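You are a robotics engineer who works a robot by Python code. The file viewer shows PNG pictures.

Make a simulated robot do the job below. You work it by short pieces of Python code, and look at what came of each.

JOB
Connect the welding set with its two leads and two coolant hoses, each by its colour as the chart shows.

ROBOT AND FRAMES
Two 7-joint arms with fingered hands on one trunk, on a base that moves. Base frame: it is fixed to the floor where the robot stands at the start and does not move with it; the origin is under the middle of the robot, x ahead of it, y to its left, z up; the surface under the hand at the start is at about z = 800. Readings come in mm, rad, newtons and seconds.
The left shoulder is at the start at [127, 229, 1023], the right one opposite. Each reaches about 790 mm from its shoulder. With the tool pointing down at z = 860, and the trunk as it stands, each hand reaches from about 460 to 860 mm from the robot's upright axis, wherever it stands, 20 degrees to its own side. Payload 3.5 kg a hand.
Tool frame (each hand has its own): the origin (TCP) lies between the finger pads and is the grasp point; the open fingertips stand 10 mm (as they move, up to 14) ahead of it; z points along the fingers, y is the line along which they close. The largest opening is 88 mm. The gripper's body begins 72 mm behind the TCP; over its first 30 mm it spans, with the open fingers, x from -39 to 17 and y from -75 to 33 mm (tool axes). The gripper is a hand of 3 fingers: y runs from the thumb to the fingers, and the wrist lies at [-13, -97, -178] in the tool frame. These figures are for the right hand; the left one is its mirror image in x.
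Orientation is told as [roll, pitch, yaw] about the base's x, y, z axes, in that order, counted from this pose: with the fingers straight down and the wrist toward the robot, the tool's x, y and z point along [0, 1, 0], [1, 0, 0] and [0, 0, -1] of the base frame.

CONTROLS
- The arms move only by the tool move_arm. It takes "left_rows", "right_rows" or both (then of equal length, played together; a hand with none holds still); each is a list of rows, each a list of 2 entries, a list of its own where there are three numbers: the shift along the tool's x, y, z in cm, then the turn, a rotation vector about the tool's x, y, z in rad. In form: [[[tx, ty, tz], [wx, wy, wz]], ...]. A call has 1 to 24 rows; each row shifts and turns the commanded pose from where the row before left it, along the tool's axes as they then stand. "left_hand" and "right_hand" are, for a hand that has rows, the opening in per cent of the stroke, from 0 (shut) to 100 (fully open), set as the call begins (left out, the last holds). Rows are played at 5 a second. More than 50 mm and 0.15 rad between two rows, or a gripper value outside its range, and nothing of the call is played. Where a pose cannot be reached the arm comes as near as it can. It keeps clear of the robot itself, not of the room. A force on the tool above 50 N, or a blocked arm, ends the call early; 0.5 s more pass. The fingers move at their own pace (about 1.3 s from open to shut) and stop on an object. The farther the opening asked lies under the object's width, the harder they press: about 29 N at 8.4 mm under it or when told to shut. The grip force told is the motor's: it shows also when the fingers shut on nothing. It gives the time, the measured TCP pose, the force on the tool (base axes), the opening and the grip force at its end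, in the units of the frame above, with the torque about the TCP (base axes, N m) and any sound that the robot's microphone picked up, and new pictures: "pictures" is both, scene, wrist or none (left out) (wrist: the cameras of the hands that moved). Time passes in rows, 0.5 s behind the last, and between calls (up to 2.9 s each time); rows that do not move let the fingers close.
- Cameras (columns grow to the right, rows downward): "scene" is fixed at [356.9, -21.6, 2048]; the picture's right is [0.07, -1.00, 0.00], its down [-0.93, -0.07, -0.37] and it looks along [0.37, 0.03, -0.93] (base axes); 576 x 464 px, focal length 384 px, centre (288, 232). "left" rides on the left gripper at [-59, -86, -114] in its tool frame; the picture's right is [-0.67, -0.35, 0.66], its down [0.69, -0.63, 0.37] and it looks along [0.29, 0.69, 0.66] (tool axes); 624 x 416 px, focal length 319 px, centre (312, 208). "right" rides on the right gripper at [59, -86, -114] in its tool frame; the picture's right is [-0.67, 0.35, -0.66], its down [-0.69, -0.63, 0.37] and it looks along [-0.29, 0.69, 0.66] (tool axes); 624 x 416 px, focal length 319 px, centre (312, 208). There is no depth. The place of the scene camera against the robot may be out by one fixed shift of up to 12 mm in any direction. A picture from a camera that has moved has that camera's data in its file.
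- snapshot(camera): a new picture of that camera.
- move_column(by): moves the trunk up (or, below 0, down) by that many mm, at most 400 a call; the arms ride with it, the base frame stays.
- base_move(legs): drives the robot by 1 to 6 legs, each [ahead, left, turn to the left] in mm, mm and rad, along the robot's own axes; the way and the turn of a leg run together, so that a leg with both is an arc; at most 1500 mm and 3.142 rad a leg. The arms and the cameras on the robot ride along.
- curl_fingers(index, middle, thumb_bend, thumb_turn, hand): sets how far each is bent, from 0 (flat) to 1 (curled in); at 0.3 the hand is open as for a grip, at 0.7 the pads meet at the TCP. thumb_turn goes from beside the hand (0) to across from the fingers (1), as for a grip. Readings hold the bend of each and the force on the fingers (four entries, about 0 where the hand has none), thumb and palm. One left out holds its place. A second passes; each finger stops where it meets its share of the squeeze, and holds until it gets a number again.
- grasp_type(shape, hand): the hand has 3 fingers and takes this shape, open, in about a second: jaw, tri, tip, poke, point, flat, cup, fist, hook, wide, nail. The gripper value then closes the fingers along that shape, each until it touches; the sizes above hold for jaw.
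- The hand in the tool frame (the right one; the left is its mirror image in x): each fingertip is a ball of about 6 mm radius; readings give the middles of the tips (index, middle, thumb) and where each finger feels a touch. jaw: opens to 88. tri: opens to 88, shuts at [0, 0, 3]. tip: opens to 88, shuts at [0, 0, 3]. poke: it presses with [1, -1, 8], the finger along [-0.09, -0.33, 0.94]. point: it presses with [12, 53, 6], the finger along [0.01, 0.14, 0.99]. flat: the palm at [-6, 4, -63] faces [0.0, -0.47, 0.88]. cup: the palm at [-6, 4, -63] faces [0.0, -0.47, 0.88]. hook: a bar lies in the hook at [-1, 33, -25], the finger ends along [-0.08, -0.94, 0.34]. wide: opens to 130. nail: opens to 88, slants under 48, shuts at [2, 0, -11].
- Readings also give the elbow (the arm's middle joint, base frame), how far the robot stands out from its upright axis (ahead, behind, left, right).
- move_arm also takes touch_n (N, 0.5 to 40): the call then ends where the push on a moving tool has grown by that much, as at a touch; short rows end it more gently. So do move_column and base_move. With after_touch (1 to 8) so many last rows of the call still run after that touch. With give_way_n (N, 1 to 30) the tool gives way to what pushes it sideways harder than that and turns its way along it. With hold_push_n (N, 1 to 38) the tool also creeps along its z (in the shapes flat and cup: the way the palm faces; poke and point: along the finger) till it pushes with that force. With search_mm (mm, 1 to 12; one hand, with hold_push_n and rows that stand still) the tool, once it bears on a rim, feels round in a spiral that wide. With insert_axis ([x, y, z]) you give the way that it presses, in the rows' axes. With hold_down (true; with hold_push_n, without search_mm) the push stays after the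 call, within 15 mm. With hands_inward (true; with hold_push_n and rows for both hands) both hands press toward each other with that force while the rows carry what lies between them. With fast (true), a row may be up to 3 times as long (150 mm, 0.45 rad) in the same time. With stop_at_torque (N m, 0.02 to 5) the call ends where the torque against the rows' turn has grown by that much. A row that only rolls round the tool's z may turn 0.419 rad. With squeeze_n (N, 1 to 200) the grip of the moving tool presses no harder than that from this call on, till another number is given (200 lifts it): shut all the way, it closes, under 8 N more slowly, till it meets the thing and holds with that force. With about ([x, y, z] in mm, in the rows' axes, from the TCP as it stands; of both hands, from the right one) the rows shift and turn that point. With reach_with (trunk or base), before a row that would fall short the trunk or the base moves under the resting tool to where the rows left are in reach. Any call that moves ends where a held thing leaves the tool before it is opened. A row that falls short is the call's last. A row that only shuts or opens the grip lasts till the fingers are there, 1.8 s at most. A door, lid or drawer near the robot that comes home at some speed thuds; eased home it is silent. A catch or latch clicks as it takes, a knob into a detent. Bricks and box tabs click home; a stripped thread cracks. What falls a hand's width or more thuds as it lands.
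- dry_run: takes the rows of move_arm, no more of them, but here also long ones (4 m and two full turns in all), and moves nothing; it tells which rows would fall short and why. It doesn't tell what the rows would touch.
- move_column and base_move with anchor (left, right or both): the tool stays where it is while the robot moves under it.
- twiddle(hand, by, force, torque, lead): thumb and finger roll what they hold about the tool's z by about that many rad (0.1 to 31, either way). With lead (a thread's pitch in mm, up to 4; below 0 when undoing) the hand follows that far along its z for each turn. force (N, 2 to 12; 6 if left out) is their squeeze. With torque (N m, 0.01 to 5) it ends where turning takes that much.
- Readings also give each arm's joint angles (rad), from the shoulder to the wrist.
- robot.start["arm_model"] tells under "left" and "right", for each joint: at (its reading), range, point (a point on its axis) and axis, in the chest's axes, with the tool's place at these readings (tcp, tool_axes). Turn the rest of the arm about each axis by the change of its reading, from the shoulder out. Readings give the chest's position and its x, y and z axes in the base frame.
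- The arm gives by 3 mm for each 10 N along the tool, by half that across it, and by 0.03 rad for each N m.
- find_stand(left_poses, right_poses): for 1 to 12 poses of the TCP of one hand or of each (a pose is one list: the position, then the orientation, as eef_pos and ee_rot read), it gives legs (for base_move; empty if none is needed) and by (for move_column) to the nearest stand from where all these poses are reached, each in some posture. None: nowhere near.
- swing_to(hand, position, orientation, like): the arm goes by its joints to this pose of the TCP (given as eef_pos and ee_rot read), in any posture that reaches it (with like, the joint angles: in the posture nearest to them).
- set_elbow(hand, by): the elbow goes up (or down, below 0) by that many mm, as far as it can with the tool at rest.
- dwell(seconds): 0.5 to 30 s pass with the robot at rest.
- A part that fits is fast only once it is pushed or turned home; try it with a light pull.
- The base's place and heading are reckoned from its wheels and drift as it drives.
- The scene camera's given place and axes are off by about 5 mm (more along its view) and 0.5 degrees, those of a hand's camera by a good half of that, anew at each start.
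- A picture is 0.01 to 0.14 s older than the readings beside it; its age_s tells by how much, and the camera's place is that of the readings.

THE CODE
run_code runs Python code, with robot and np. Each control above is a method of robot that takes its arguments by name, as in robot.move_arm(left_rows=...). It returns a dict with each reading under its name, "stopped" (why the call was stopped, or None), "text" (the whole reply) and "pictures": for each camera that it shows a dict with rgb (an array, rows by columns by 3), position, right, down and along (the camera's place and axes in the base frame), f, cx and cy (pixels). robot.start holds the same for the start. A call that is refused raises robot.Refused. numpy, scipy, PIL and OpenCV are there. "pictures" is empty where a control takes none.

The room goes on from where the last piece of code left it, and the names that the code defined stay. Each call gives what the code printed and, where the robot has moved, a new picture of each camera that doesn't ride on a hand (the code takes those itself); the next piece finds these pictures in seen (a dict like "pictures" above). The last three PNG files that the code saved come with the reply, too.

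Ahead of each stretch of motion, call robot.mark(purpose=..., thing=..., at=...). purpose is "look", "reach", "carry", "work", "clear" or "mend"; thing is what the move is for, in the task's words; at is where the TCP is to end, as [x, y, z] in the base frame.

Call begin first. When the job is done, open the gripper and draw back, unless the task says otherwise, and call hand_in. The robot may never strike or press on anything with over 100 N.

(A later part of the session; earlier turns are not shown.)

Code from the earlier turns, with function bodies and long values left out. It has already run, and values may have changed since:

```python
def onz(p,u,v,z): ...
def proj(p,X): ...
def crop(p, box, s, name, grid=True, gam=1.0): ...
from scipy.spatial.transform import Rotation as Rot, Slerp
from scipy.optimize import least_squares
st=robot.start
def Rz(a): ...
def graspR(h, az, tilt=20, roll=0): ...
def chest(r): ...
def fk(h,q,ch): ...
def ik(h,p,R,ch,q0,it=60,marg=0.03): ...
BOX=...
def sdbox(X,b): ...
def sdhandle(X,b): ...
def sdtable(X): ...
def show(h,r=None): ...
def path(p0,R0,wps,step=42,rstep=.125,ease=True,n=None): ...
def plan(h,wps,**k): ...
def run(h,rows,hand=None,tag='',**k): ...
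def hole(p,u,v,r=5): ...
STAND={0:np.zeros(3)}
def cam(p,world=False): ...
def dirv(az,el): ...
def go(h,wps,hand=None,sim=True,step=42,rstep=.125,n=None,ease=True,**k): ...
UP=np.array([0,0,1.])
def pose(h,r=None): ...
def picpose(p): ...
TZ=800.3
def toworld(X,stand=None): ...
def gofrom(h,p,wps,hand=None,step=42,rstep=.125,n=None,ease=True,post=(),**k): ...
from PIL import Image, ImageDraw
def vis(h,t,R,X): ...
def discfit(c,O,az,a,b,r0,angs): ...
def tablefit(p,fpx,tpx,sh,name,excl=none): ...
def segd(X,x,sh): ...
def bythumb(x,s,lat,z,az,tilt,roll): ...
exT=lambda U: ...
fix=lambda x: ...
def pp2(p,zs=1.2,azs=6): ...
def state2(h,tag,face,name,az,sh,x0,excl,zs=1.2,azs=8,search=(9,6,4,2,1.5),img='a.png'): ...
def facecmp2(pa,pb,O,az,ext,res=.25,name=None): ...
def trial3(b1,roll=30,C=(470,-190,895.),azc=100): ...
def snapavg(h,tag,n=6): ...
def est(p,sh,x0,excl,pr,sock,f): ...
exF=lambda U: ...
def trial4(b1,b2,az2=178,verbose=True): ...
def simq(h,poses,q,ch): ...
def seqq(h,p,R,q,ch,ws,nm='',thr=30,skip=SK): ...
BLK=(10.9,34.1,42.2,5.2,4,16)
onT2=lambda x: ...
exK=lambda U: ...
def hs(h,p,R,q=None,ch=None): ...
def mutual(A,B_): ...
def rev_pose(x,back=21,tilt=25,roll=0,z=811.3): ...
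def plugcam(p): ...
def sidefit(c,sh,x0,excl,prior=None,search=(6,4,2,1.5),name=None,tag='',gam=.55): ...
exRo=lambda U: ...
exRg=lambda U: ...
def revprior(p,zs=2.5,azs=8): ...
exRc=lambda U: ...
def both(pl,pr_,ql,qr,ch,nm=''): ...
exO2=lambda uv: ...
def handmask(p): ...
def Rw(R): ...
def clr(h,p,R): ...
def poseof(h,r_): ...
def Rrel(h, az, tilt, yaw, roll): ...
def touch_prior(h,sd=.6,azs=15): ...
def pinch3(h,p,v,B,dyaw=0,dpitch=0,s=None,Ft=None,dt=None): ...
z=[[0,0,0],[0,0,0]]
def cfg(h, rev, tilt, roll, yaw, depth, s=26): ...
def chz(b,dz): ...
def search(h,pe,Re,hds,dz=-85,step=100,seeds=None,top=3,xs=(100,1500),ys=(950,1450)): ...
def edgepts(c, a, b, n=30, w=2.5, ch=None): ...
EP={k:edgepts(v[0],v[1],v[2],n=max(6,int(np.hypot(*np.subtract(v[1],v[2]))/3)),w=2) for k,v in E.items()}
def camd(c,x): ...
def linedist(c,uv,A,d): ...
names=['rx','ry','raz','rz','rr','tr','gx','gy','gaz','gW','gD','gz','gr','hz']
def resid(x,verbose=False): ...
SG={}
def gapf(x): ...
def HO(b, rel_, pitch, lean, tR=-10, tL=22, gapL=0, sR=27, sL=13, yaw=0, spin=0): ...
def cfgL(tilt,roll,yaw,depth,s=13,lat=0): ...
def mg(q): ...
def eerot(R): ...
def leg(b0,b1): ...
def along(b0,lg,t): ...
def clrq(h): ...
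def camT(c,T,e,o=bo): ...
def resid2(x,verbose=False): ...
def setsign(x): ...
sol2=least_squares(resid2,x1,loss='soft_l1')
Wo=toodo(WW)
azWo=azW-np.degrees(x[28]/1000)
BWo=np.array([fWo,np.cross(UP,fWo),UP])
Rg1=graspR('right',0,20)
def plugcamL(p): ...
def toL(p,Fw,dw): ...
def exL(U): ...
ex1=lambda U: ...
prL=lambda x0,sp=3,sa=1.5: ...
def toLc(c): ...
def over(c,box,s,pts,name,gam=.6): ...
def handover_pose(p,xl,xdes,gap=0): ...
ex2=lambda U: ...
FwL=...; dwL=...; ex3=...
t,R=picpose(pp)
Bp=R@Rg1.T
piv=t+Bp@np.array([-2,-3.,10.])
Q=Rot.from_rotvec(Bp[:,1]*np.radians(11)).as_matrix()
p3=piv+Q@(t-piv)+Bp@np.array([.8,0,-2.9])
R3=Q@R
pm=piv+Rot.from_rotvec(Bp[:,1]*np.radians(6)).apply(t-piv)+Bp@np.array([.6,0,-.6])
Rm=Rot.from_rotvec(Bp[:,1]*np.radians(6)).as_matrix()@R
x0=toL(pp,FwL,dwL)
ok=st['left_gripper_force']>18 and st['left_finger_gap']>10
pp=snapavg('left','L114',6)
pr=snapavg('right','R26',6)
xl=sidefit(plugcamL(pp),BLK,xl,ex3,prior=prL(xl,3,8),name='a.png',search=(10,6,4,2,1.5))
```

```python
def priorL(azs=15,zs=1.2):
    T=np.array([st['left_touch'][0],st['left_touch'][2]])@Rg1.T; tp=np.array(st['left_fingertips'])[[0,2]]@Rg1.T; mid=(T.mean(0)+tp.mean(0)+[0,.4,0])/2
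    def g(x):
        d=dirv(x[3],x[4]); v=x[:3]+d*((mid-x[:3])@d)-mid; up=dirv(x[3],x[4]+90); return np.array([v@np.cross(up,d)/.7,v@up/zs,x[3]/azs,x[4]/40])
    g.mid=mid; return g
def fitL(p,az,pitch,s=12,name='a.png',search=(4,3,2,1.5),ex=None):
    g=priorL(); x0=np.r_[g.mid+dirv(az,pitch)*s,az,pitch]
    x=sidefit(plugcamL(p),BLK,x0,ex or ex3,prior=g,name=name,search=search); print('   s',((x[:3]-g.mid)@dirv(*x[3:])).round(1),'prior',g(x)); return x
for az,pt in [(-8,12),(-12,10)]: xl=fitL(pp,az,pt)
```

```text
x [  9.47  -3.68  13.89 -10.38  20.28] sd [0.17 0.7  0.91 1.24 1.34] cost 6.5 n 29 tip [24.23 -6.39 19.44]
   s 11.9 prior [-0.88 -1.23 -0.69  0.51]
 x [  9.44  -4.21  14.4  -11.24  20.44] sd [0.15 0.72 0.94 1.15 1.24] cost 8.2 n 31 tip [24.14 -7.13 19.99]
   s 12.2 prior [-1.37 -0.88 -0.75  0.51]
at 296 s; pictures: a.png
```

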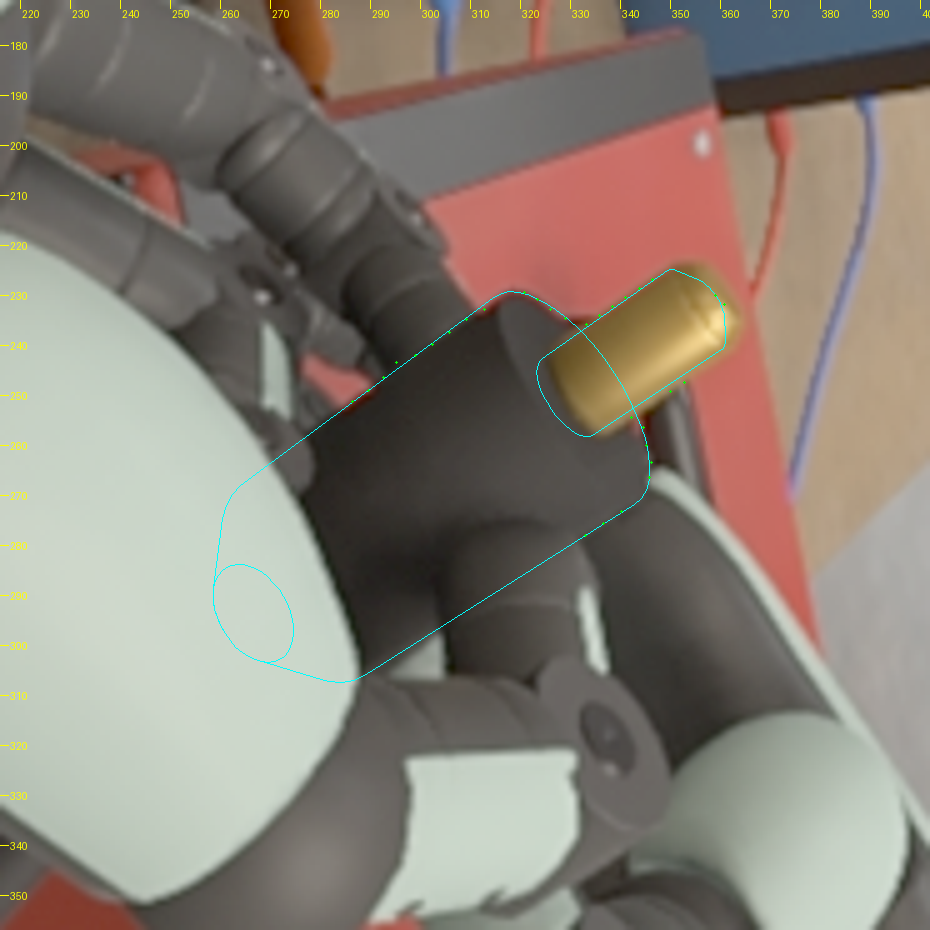

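```python
def RW(tilt,roll,pitch=0):
    # left hand, thumb up; tilt = lean back from square to the socket's axis
    return Rz(azWo)@Rot.from_euler('y',-pitch,degrees=True).as_matrix()@Rot.from_euler('x',roll,degrees=True).as_matrix()@graspR('right',0,tilt,0)
PV=np.array([-2,-2.,-11.])
def atW(v,R): return Wo+BWo.T@np.array(v,float)-R@PV
def clrq_path(h,poses,q=None):
    q=np.array(st[h+'_joint angles']) if q is None else q; ch=chest(st); out={}; oth='left' if h=='right' else 'right'; H2=hs(oth,*pose(oth),np.array(st[oth+'_joint angles']),ch); mu=[]; em=0
    for p_,R_ in poses:
        q,e=ik(h,p_,R_,ch,q); em=max(em,e); H=hs(h,p_,R_,q,ch); n,X,r_=H; mu.append(mutual(H,H2)[0]); X=np.array([toworld(a) for a in X])
        for k in list(BOX)+['table']:
            d=(sdtable(X) if k=='table' else np.minimum(sdbox(X,BOX[k]),sdhandle(X,BOX[k]) if k!='green' else 1e9))-r_
            for i,nm in enumerate(n):
                if d[i]<out.get(nm,(1e9,))[0]: out[nm]=(round(float(d[i])),k)
    print('err',round(em,1),'q',q,'elbow',fk(h,q,ch)[2][3].round(),{k:v for k,v in out.items() if v[0]<60},'mutual',mu); return q
p,R=pose('left'); print(p,R[:,2],R@Rg1.T@dirv(*xl[3:]))
R1=RW(30,-76,-6); p1=atW((-95,48,15),R1)
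Rm=Rot.from_rotvec(Rot.from_matrix(R1@R.T).as_rotvec()*.25).as_matrix()@R
ws=[(p-R[:,2]*45,R),(p-R[:,2]*70+[-35,0,-70],Rm),(p1,R1)]
poses,rows=plan('left',ws); print(len(rows),p1,R1[:,2]); q1=clrq_path('left',poses)
print('hole in picture',vis('left',p1,R1,Wo),'cam rel',BWo@(p1+R1@[-59,-86,-114]-Wo))
print(robot.dry_run(left_rows=rows)['text'][:200])
R2=RW(10,-78,-6); q2=clrq_path('left',path(p1,R1,[(atW((-30,8,0),R2),R2),(atW((-13,1,0),R2),R2)]),q1)
```

```text
[ 813.76  729.6  1209.36] [-0.66 -0.75  0.05] [ 0.41 -0.28  0.87]
15 [786.93 668.58 864.74] [ 0.39 -0.88 -0.26]
err 0.0 q [ 2.16  0.39 -1.57  1.66 -2.41  1.34  1.06] elbow [ 887. 1012. 1079.] {'fing': (32, 'table'), 'thumb': (37, 'red'), 'palm': (56, 'table')} mutual [12, 37, 42, 49, 61, 70, 81, 97, 112, 132, 136, 143, 140, 139, 140]
hole in picture [486. 246.] cam rel [-85.63 141.88 124.6 ]
every row is in reach
left fingertips at the last pose, as now bent (base frame): [[783.0, 680.0, 856.0], [759.0, 708.0, 879.0], [783.0, 675.0, 882.0]]
err 0.0 q [ 1.96  0.48 -1.48  1.35 -2.03  0.9   0.41] elbow [ 922. 1038. 1028.] {'fing': (7, 'green'), 'thumb': (2, 'green'), 'palm': (15, 'green'), 'flange': (31, 'green'), 'cam': (46, 'green')} mutual [140, 139, 135, 132, 132]
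at 296 s; pictures: scene
```

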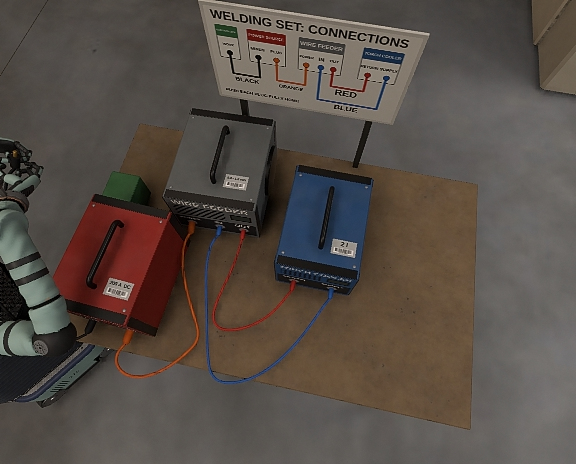

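```python
robot.mark(purpose='carry',thing='black lead plug to WORK',at=[float(x) for x in p1])
r=go('left',ws,sim=False,step=36)
pp=snapavg('left','L115',6); pr=snapavg('right','R27',6)
print([None if a is None else Rg1@a for a in st['left_touch']])
Image.fromarray(pp['rgb'].clip(0,255).astype(np.uint8)).resize((1248,832),Image.LANCZOS).save('a.png')
Image.fromarray(pr['rgb'].clip(0,255).astype(np.uint8)).resize((1248,832),Image.LANCZOS).save('b.png')
```

```text
t 299.9 stopped None | pos [784.3, 668.6, 863.2] rot [-0.112, 1.305, 1.877] F [-0.3, 0.7, -0.8] T [-0.04, -0.01, -0.02] gap 14.8 grip 21.9
  tips [[-3.7, 12.6, -9.8], [7.2, -1.9, -48.7], [-1.2, -16.7, -11.4]] ff [20.2, 0.1, 0.0, 0.1, 19.3, 0.1] q [2.149, 0.386, -1.543, 1.679, -2.442, 1.393, 1.047] elbow [885.0, 1013.0, 1074.3] chest [500.6, 1088.8, 999.9]
  extra {'left_touch': [[-2.9, 9.3, -11.0], None, [-2.1, -11.9, -10.5]], "left joints allow a turn about the tool's z of": [0.524, -2.618]}
  at [784.38 668.22 863.13] err [-2.56 -0.36 -1.62] [ 0.03 -0.01  0.17]
[array([-1.04,  9.3 , 11.33]), None, array([ -1.62, -11.9 ,  10.59])]
at 300 s; pictures: scene, a.png, b.png
```

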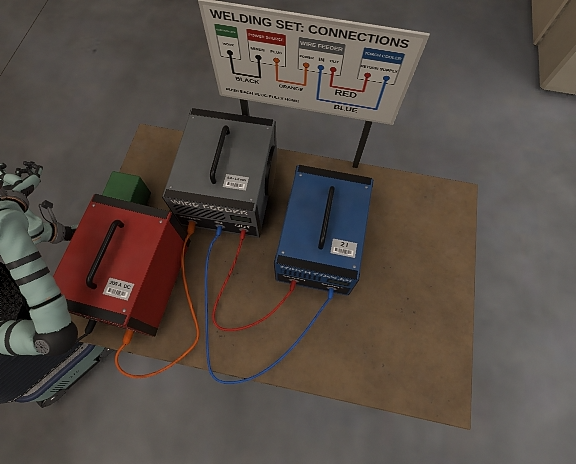

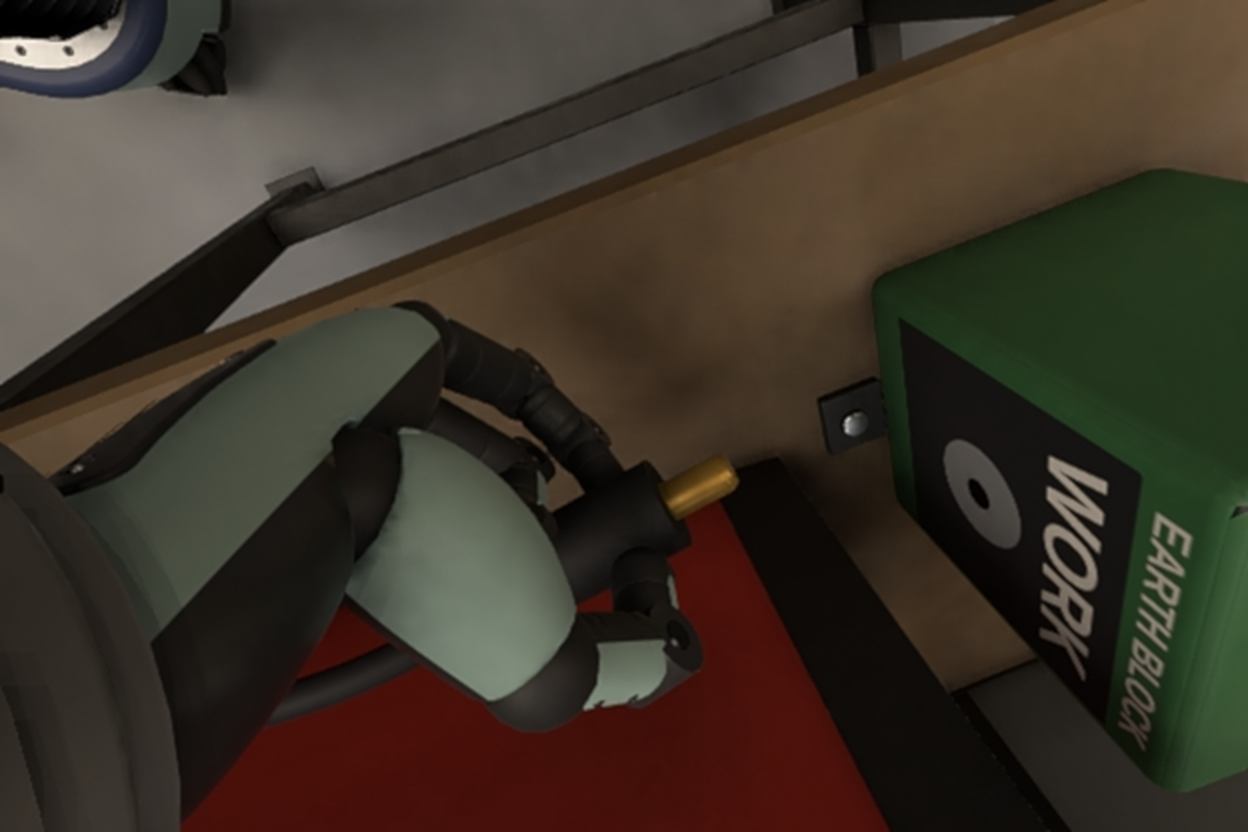

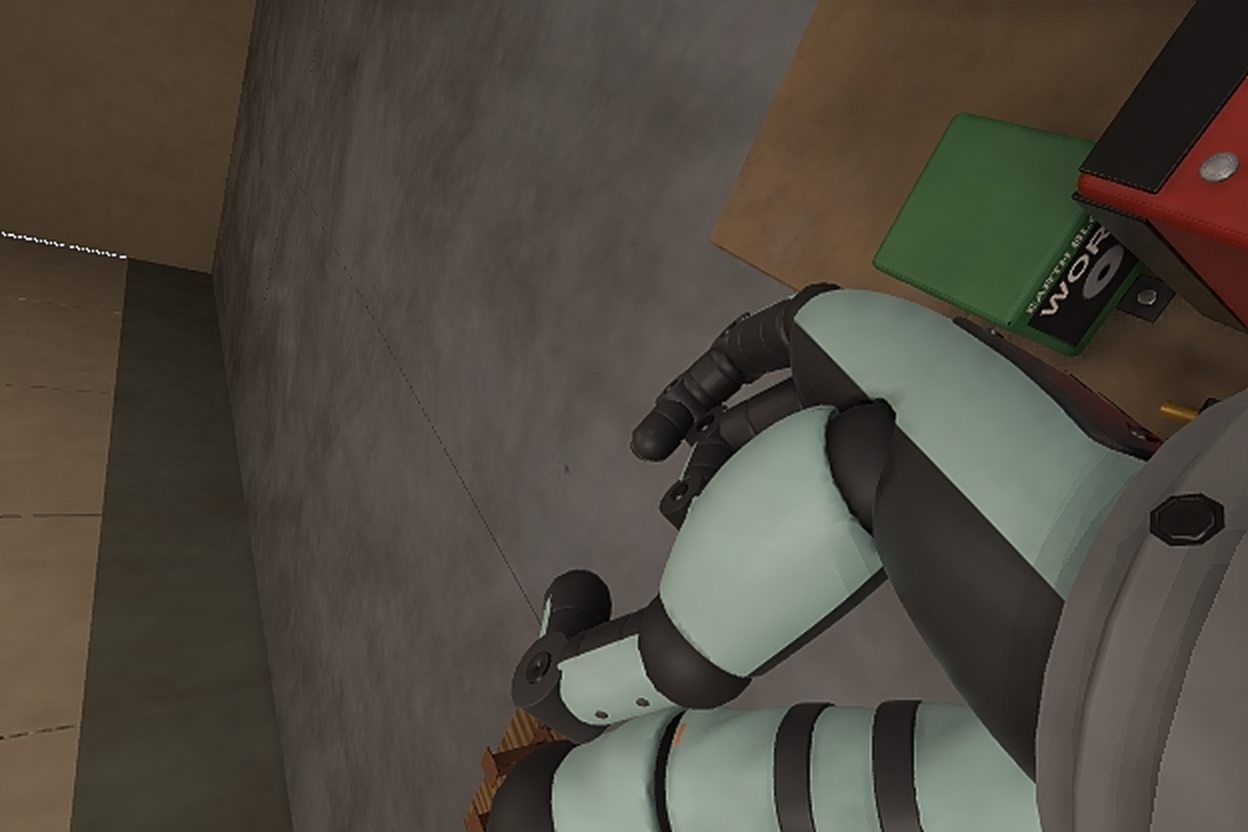

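```python
ex4=lambda U:(np.hypot(U[:,0]-322,U[:,1]-292)<19)|(U[:,1]>302)|(U[:,0]<283)|((U[:,1]<252)&(U[:,0]<314)&(U[:,0]>292))
for az,pt in [(-5,8),(0,3)]: xl=fitL(pp,az,pt,ex=ex4,search=(6,4,2,1.5))
crop(pp,(350,70,624,416),3,'b.png',gam=.55)
t,R=picpose(pp); d_=BWo@R@Rg1.T@dirv(*xl[3:]); print('yaw,pitch',np.degrees([np.arctan2(d_[1],d_[0]),np.arcsin(d_[2])]))
c=cam(pp); hu=hole(pp,489,246.5,r=8); print(hu,proj(c,Wo),onz(c,*hu,854.6)-Wo)
```

```text
x [11.11 -2.78 10.31 -3.7   1.03] sd [0.17 0.7  1.01 1.06 1.42] cost 14.9 n 33 tip [27.08 -3.81 10.6 ]
   s 12.5 prior [-0.71 -0.66 -0.25  0.03]
 x [10.93 -2.98 10.56 -4.61  2.67] sd [0.33 0.76 1.07 1.8  2.5 ] cost 15.0 n 33 tip [26.86 -4.27 11.3 ]
   s 12.3 prior [-0.74 -0.74 -0.31  0.07]
yaw,pitch [11.35  1.68]
(489.331053653371, 247.06600776561947) [491.34 245.43] [-1.28 -0.56  0.  ]
at 300 s; pictures: a.png, b.png
```

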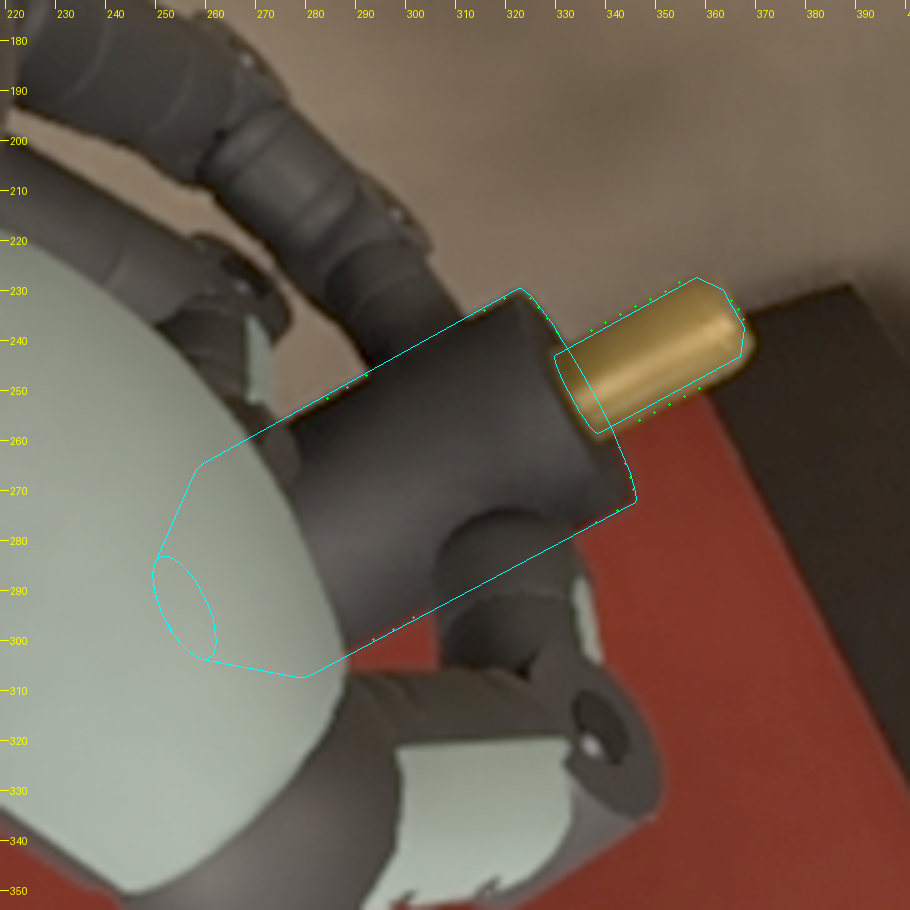

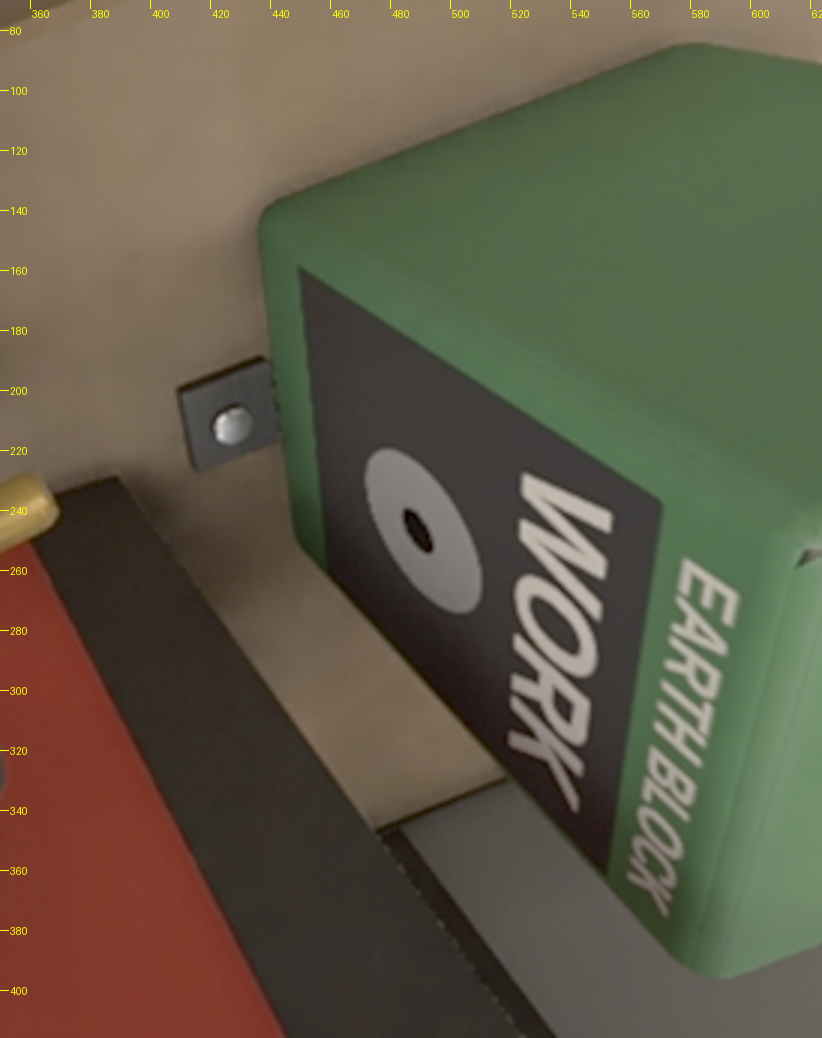

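```python
o115=cam(pp)
E3={'q_gLb':((452,132.5),(568,87.5)),'q_gFb':((437,152),(440,184)),'q_gFb2':((444,220),(447.7,243)),'q_gRv':((452,254),(516,326)),'q_gBLv':((592,85.3),(620,90.5)),'q_redBv':((395,237),(470,339)),'q_gRt':((602,393),(620,385.5))}
for k,v in E3.items(): EP[k]=edgepts(o115,v[0],v[1],n=max(5,int(np.hypot(*np.subtract(v[0],v[1]))/5)),w=2.5)
h115=hu
def resid3(x,verbose=False):
    r0=resid2(x[:48])
    rx,ry,raz,rz,rr,tr,gx,gy,gaz,gW,gD,gz,gr,hz=x[:14]; A=camT(o115,x[26:29],x[48:54])
    f=dirv(raz,0); l=np.cross(UP,f); C=np.array([rx,ry,0]); g=dirv(gaz,0); m=np.cross(UP,g); G=np.array([gx,gy,0]); o={}
    def sil(k,c,A_,d,r): 
        s=linedist(c,EP[k],A_,d); s0=SG.setdefault(k,np.sign(linedist(c,EP[k],G+g*49+UP*860,d).mean())); o[k]=s*s0-r
    sil('q_gLb',A,G+m*(gW/2-gr)+UP*(TZ+gr),g,gr); sil('q_gFb',A,G+g*gr+UP*(TZ+gr),m,gr); sil('q_gFb2',A,G+g*gr+UP*(TZ+gr),m,gr)
    sil('q_gRv',A,G+g*gr-m*(gW/2-gr),UP,gr); sil('q_gBLv',A,G+g*(gD-gr)+m*(gW/2-gr),UP,gr); sil('q_redBv',A,C+f*tr+l*tr,UP,0); sil('q_gRt',A,G-m*(gW/2-gr)+UP*(gz-gr),g,gr)
    o['h']=(proj(A,G+UP*hz-g*x[54])-h115)*.6
    if verbose: print({k:(round(float(v.mean()),2),round(float(v.std()),2)) for k,v in o.items()})
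    return np.r_[r0,np.concatenate([v/.3/np.sqrt(max(1,len(v)/4)) for k,v in o.items()]),x[48:54]/[2.5,2.5,1.5,5,5,5],(x[54]-.5)/.5]
sol3=least_squares(resid3,np.r_[sol2.x,np.zeros(7)],loss='soft_l1'); x=sol3.x; resid3(x,True); cov=np.linalg.inv(sol3.jac.T@sol3.jac)
print({n:(round(float(a),1),round(float(b),1)) for n,a,b in zip(names,x,np.sqrt(np.diag(cov)))},'\nT',x[26:29],x[48:])
J=np.array([(gapf(x+e*1e-4)-gapf(x))/1e-4 for e in np.eye(len(x))]).T
print('corner rel socket (in,left)',gapf(x),np.sqrt(np.diag(J@cov@J.T)))
A=camT(o115,x[26:29],x[48:54]); G=np.array([x[6],x[7],x[13]])-dirv(x[8],0)*x[54]
Mc=np.array([A['right'],A['down'],A['along']]); Mo=np.array([o115['right'],o115['down'],o115['along']])
W115=o115['position']+Mo.T@Mc@(G-A['position']); f115=Mo.T@Mc@dirv(x[8],0); print('hole as this picture sees it',W115,W115-Wo,np.degrees(np.arctan2(f115[1],f115[0])),azWo)
print(discfit(o115,W115,azWo,0,0,16.2,np.arange(0,360,10)),discfit(o115,W115,azWo,0,0,4.6,np.arange(0,360,10)))
BLK2=(10.9,34.1,42.2,5.2,4.3,16.4)
g=priorL(); xl=sidefit(plugcamL(pp),BLK2,xl,ex4,prior=g,name='a.png',search=(4,3,2,1.5))
```

```text
{'q_gLb': (-0.06, 0.06), 'q_gFb': (0.02, 0.07), 'q_gFb2': (0.06, 0.08), 'q_gRv': (-0.11, 0.05), 'q_gBLv': (0.05, 0.02), 'q_redBv': (0.07, 0.11), 'q_gRt': (-0.01, 0.02), 'h': (-0.07, 0.02)}
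{'rx': (831.0, 1.3), 'ry': (582.6, 1.2), 'raz': (-9.9, 0.2), 'rz': (1036.8, 1.0), 'rr': (5.7, 1.4), 'tr': (1.1, 0.5), 'gx': (873.1, 1.0), 'gy': (579.2, 1.1), 'gaz': (-7.8, 0.3), 'gW': (99.1, 0.4), 'gD': (98.9, 0.5), 'gz': (919.8, 0.5), 'gr': (5.7, 0.8), 'hz': (855.0, 0.4)} 
T [ 22.3  -22.93 -46.06] [ 2.16 -0.58 -0.68 -0.3  -1.72 -4.21  0.46]
corner rel socket (in,left) [-42.17  -2.35] [0.7 0.6]
hole as this picture sees it [872.8 622.5 855.5] [-1.84  0.68  0.9 ] -4.915295149902277 -5.416389368433276
(array([-0.46,  0.44, 16.31]), np.float64(0.3826411028786012)) (array([0.04, 0.08, 4.2 ]), np.float64(0.546398101678752))
 x [10.62 -3.13 10.53 -6.25  4.19] sd [0.24 0.67 0.96 1.41 2.  ] cost 6.1 n 36 tip [26.88 -4.91 11.73]
at 300 s; pictures: a.png
```

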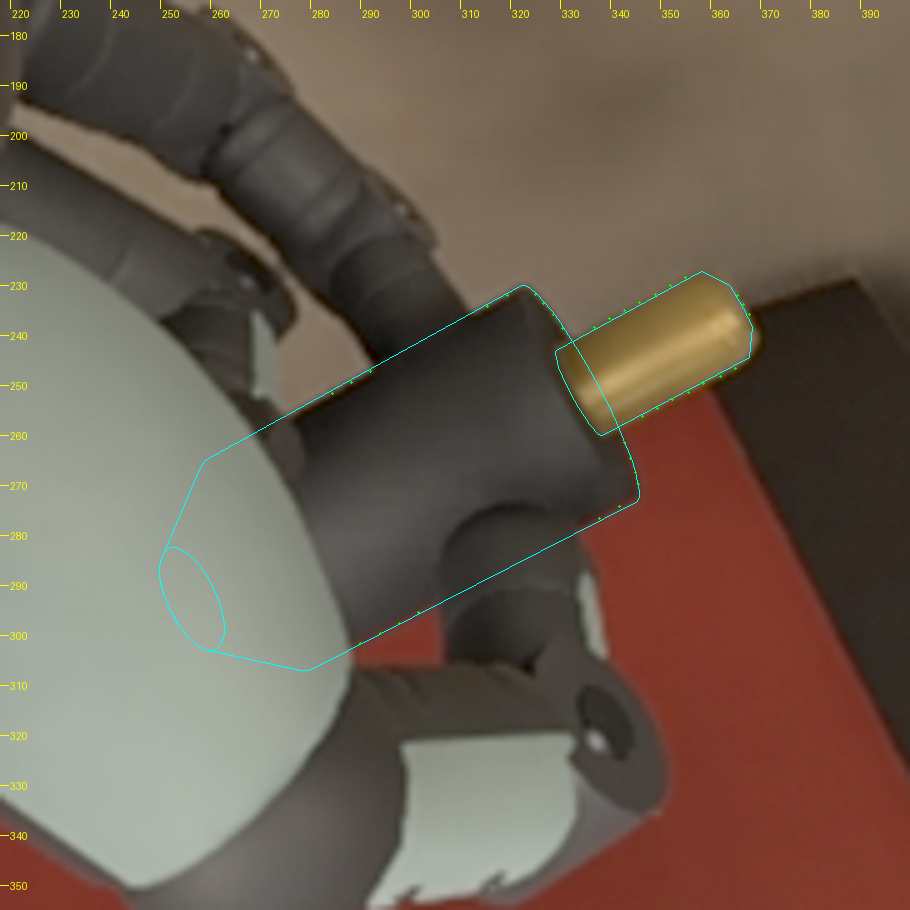

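```python
STAND[11]=x[26:29].copy(); Wo=W115.copy(); azWo=-5.1; fWo=dirv(azWo,0); BWo=np.array([fWo,np.cross(UP,fWo),UP])
g0=toworld(Wo+fWo*.5-BWo[1]*49.6); BOX['green']=((g0[0],g0[1]),azWo+np.degrees(x[28]/1000),99,99.1,919.8)
Co=Wo+BWo.T@[-41.7,-2.35,0]; cW=toworld(Co); f_=dirv(-9.95,0); r0_=cW-f_*330.6-np.cross(UP,f_)*240; BOX['red']=((r0_[0],r0_[1]),-9.95,330.6,240,1036.5)
LP=16.3
def relW(p,xl,sock=None):
    t,R=picpose(p); F=BWo@(t+R@Rg1.T@xl[:3]-(Wo if sock is None else sock)); d=BWo@R@Rg1.T@dirv(*xl[3:]); tip=F+d*LP
    cv=np.array([-41.7,-2.35,0])-tip; dh=d[:2]/np.linalg.norm(d[:2])
    print('  ',p['tag'],'tip (in,left,up)',tip,'yaw,pitch',np.degrees([np.arctan2(d[1],d[0]),np.arcsin(d[2])]),'corner: behind tip',round(-cv[:2]@dh,1),'from axis',round(-(dh[0]*cv[1]-dh[1]*cv[0]),1),'F',BWo@np.array(st.get('left_mean force',st['left_wrist_force']))); return tip,d
def poseW(xl,tip,yaw,roll,pitch=0):
    dt_=Rg1.T@dirv(*xl[3:]); R=Rz(azWo+yaw)@Rot.from_euler('x',roll,degrees=True).as_matrix()@Rg1; d=R@dt_; f=dirv(azWo+yaw,pitch); ax=np.cross(d,f)
    R=Rot.from_rotvec(ax/np.linalg.norm(ax)*np.arcsin(np.linalg.norm(ax))).as_matrix()@R
    return Wo+BWo.T@np.array(tip,float)-R@(Rg1.T@xl[:3]+dt_*LP),R
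xl=(xl+np.array([11.0,-2.9,10.4,-4.2,2.]))/2; relW(pp,xl)
p2,R2=poseW(xl,(-16,7,0),-14,-82); pm,Rm=poseW(xl,(-36,22,3),-8,-81)
poses,rows=plan('left',[(pm,Rm),(p2,R2)],step=25); q2=clrq_path('left',poses)
clrq_path('left',path(p2,R2,[poseW(xl,(-3,.7,0),-14,-82),poseW(xl,(8,0,0),-12,-82)],step=5),q2)
print(vis('left',p2,R2,Wo),BWo@(p2+R2@[-59,-86,-114]-Wo))
```

```text
L115 tip (in,left,up) [-66.65  51.57  13.16] yaw,pitch [11.29  2.38] corner: behind tip -13.9 from axis 57.8 F [-0.36  0.67 -0.8 ]
err 0.0 q [ 1.93  0.54 -1.47  1.53 -2.15  0.85  0.49] elbow [ 935. 1053. 1023.] {'fing': (14, 'red'), 'thumb': (9, 'red'), 'palm': (35, 'table'), 'cam': (56, 'green')} mutual [144, 147, 146, 145, 145, 146]
err 0.0 q [ 1.93  0.53 -1.47  1.45 -2.1   0.84  0.43] elbow [ 933. 1050. 1021.] {'fing': (10, 'red'), 'thumb': (6, 'red'), 'palm': (22, 'green'), 'flange': (41, 'green'), 'cam': (51, 'green')} mutual [145, 145, 144, 144, 144, 144, 144]
[403. 219.] [ 12.14 106.8   97.21]
at 300 s; pictures: none, as the robot has not moved
```

```python
robot.mark(purpose='carry',thing='black lead plug to WORK',at=[float(a) for a in p2])
r=gofrom('left',pp,[(pm,Rm),(p2,R2)],n=7)
pp=snapavg('left','L116',6); pr=snapavg('right','R28',8)
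xl=fitL(pp,xl[3],xl[4]+4,ex=ex4,search=(8,6,4,2,1.5)); xl=sidefit(plugcamL(pp),BLK2,xl,ex4,prior=priorL(),name='a.png',search=(3,2,1.5))
tip,d_=relW(pp,xl)
crop(pp,(250,120,560,380),4,'b.png',gam=.6)
crop(pr,(510,90,624,210),9,'c.png',gam=.55)
```

```text
t 302.3 stopped None | pos [830.6, 630.5, 854.6] rot [0.268, 1.406, 1.807] F [0.6, 0.7, 0.6] T [-0.06, -0.05, -0.02] gap 14.7 grip 22.5
  tips [[-2.9, 11.7, -11.3], [7.2, -1.9, -48.7], [-3.3, -16.3, -11.1]] ff [19.2, 0.0, 0.1, 0.0, 18.2, 0.0] q [1.927, 0.546, -1.47, 1.55, -2.169, 0.853, 0.503] elbow [933.6, 1059.5, 1028.2] chest [498.9, 1088.9, 1005.6]
  extra {'left_touch': [[-2.9, 8.6, -10.8], None, [-3.8, -11.4, -10.7]], "left joints allow a turn about the tool's z of": [1.047, -3.491]}
  touch(plug frame) [[-6.4, -8.6, 9.2], None, [-7.2, 11.4, 8.8]] tips [[-6.6, -11.7, 9.6], [-9.9, 1.9, 48.2], [-6.9, 16.3, 9.3]]
 x [11.83 -3.77 13.01 -2.78  7.4 ] sd [0.24 0.74 0.98 1.51 2.  ] cost 10.7 n 30 tip [27.67 -4.54 15.08]
   s 12.7 prior [-2.15 -0.04 -0.19  0.19]
 x [11.46 -4.18 13.18 -4.92  9.39] sd [0.21 0.69 0.96 1.31 1.77] cost 8.2 n 35 tip [27.58 -5.57 15.86]
   L116 tip (in,left,up) [-12.68  12.07   3.66] yaw,pitch [-7.81  0.78] corner: behind tip 26.8 from axis 18.2 F [0.54 0.75 0.6 ]
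at 304 s; pictures: scene, a.png, b.png, c.png
```

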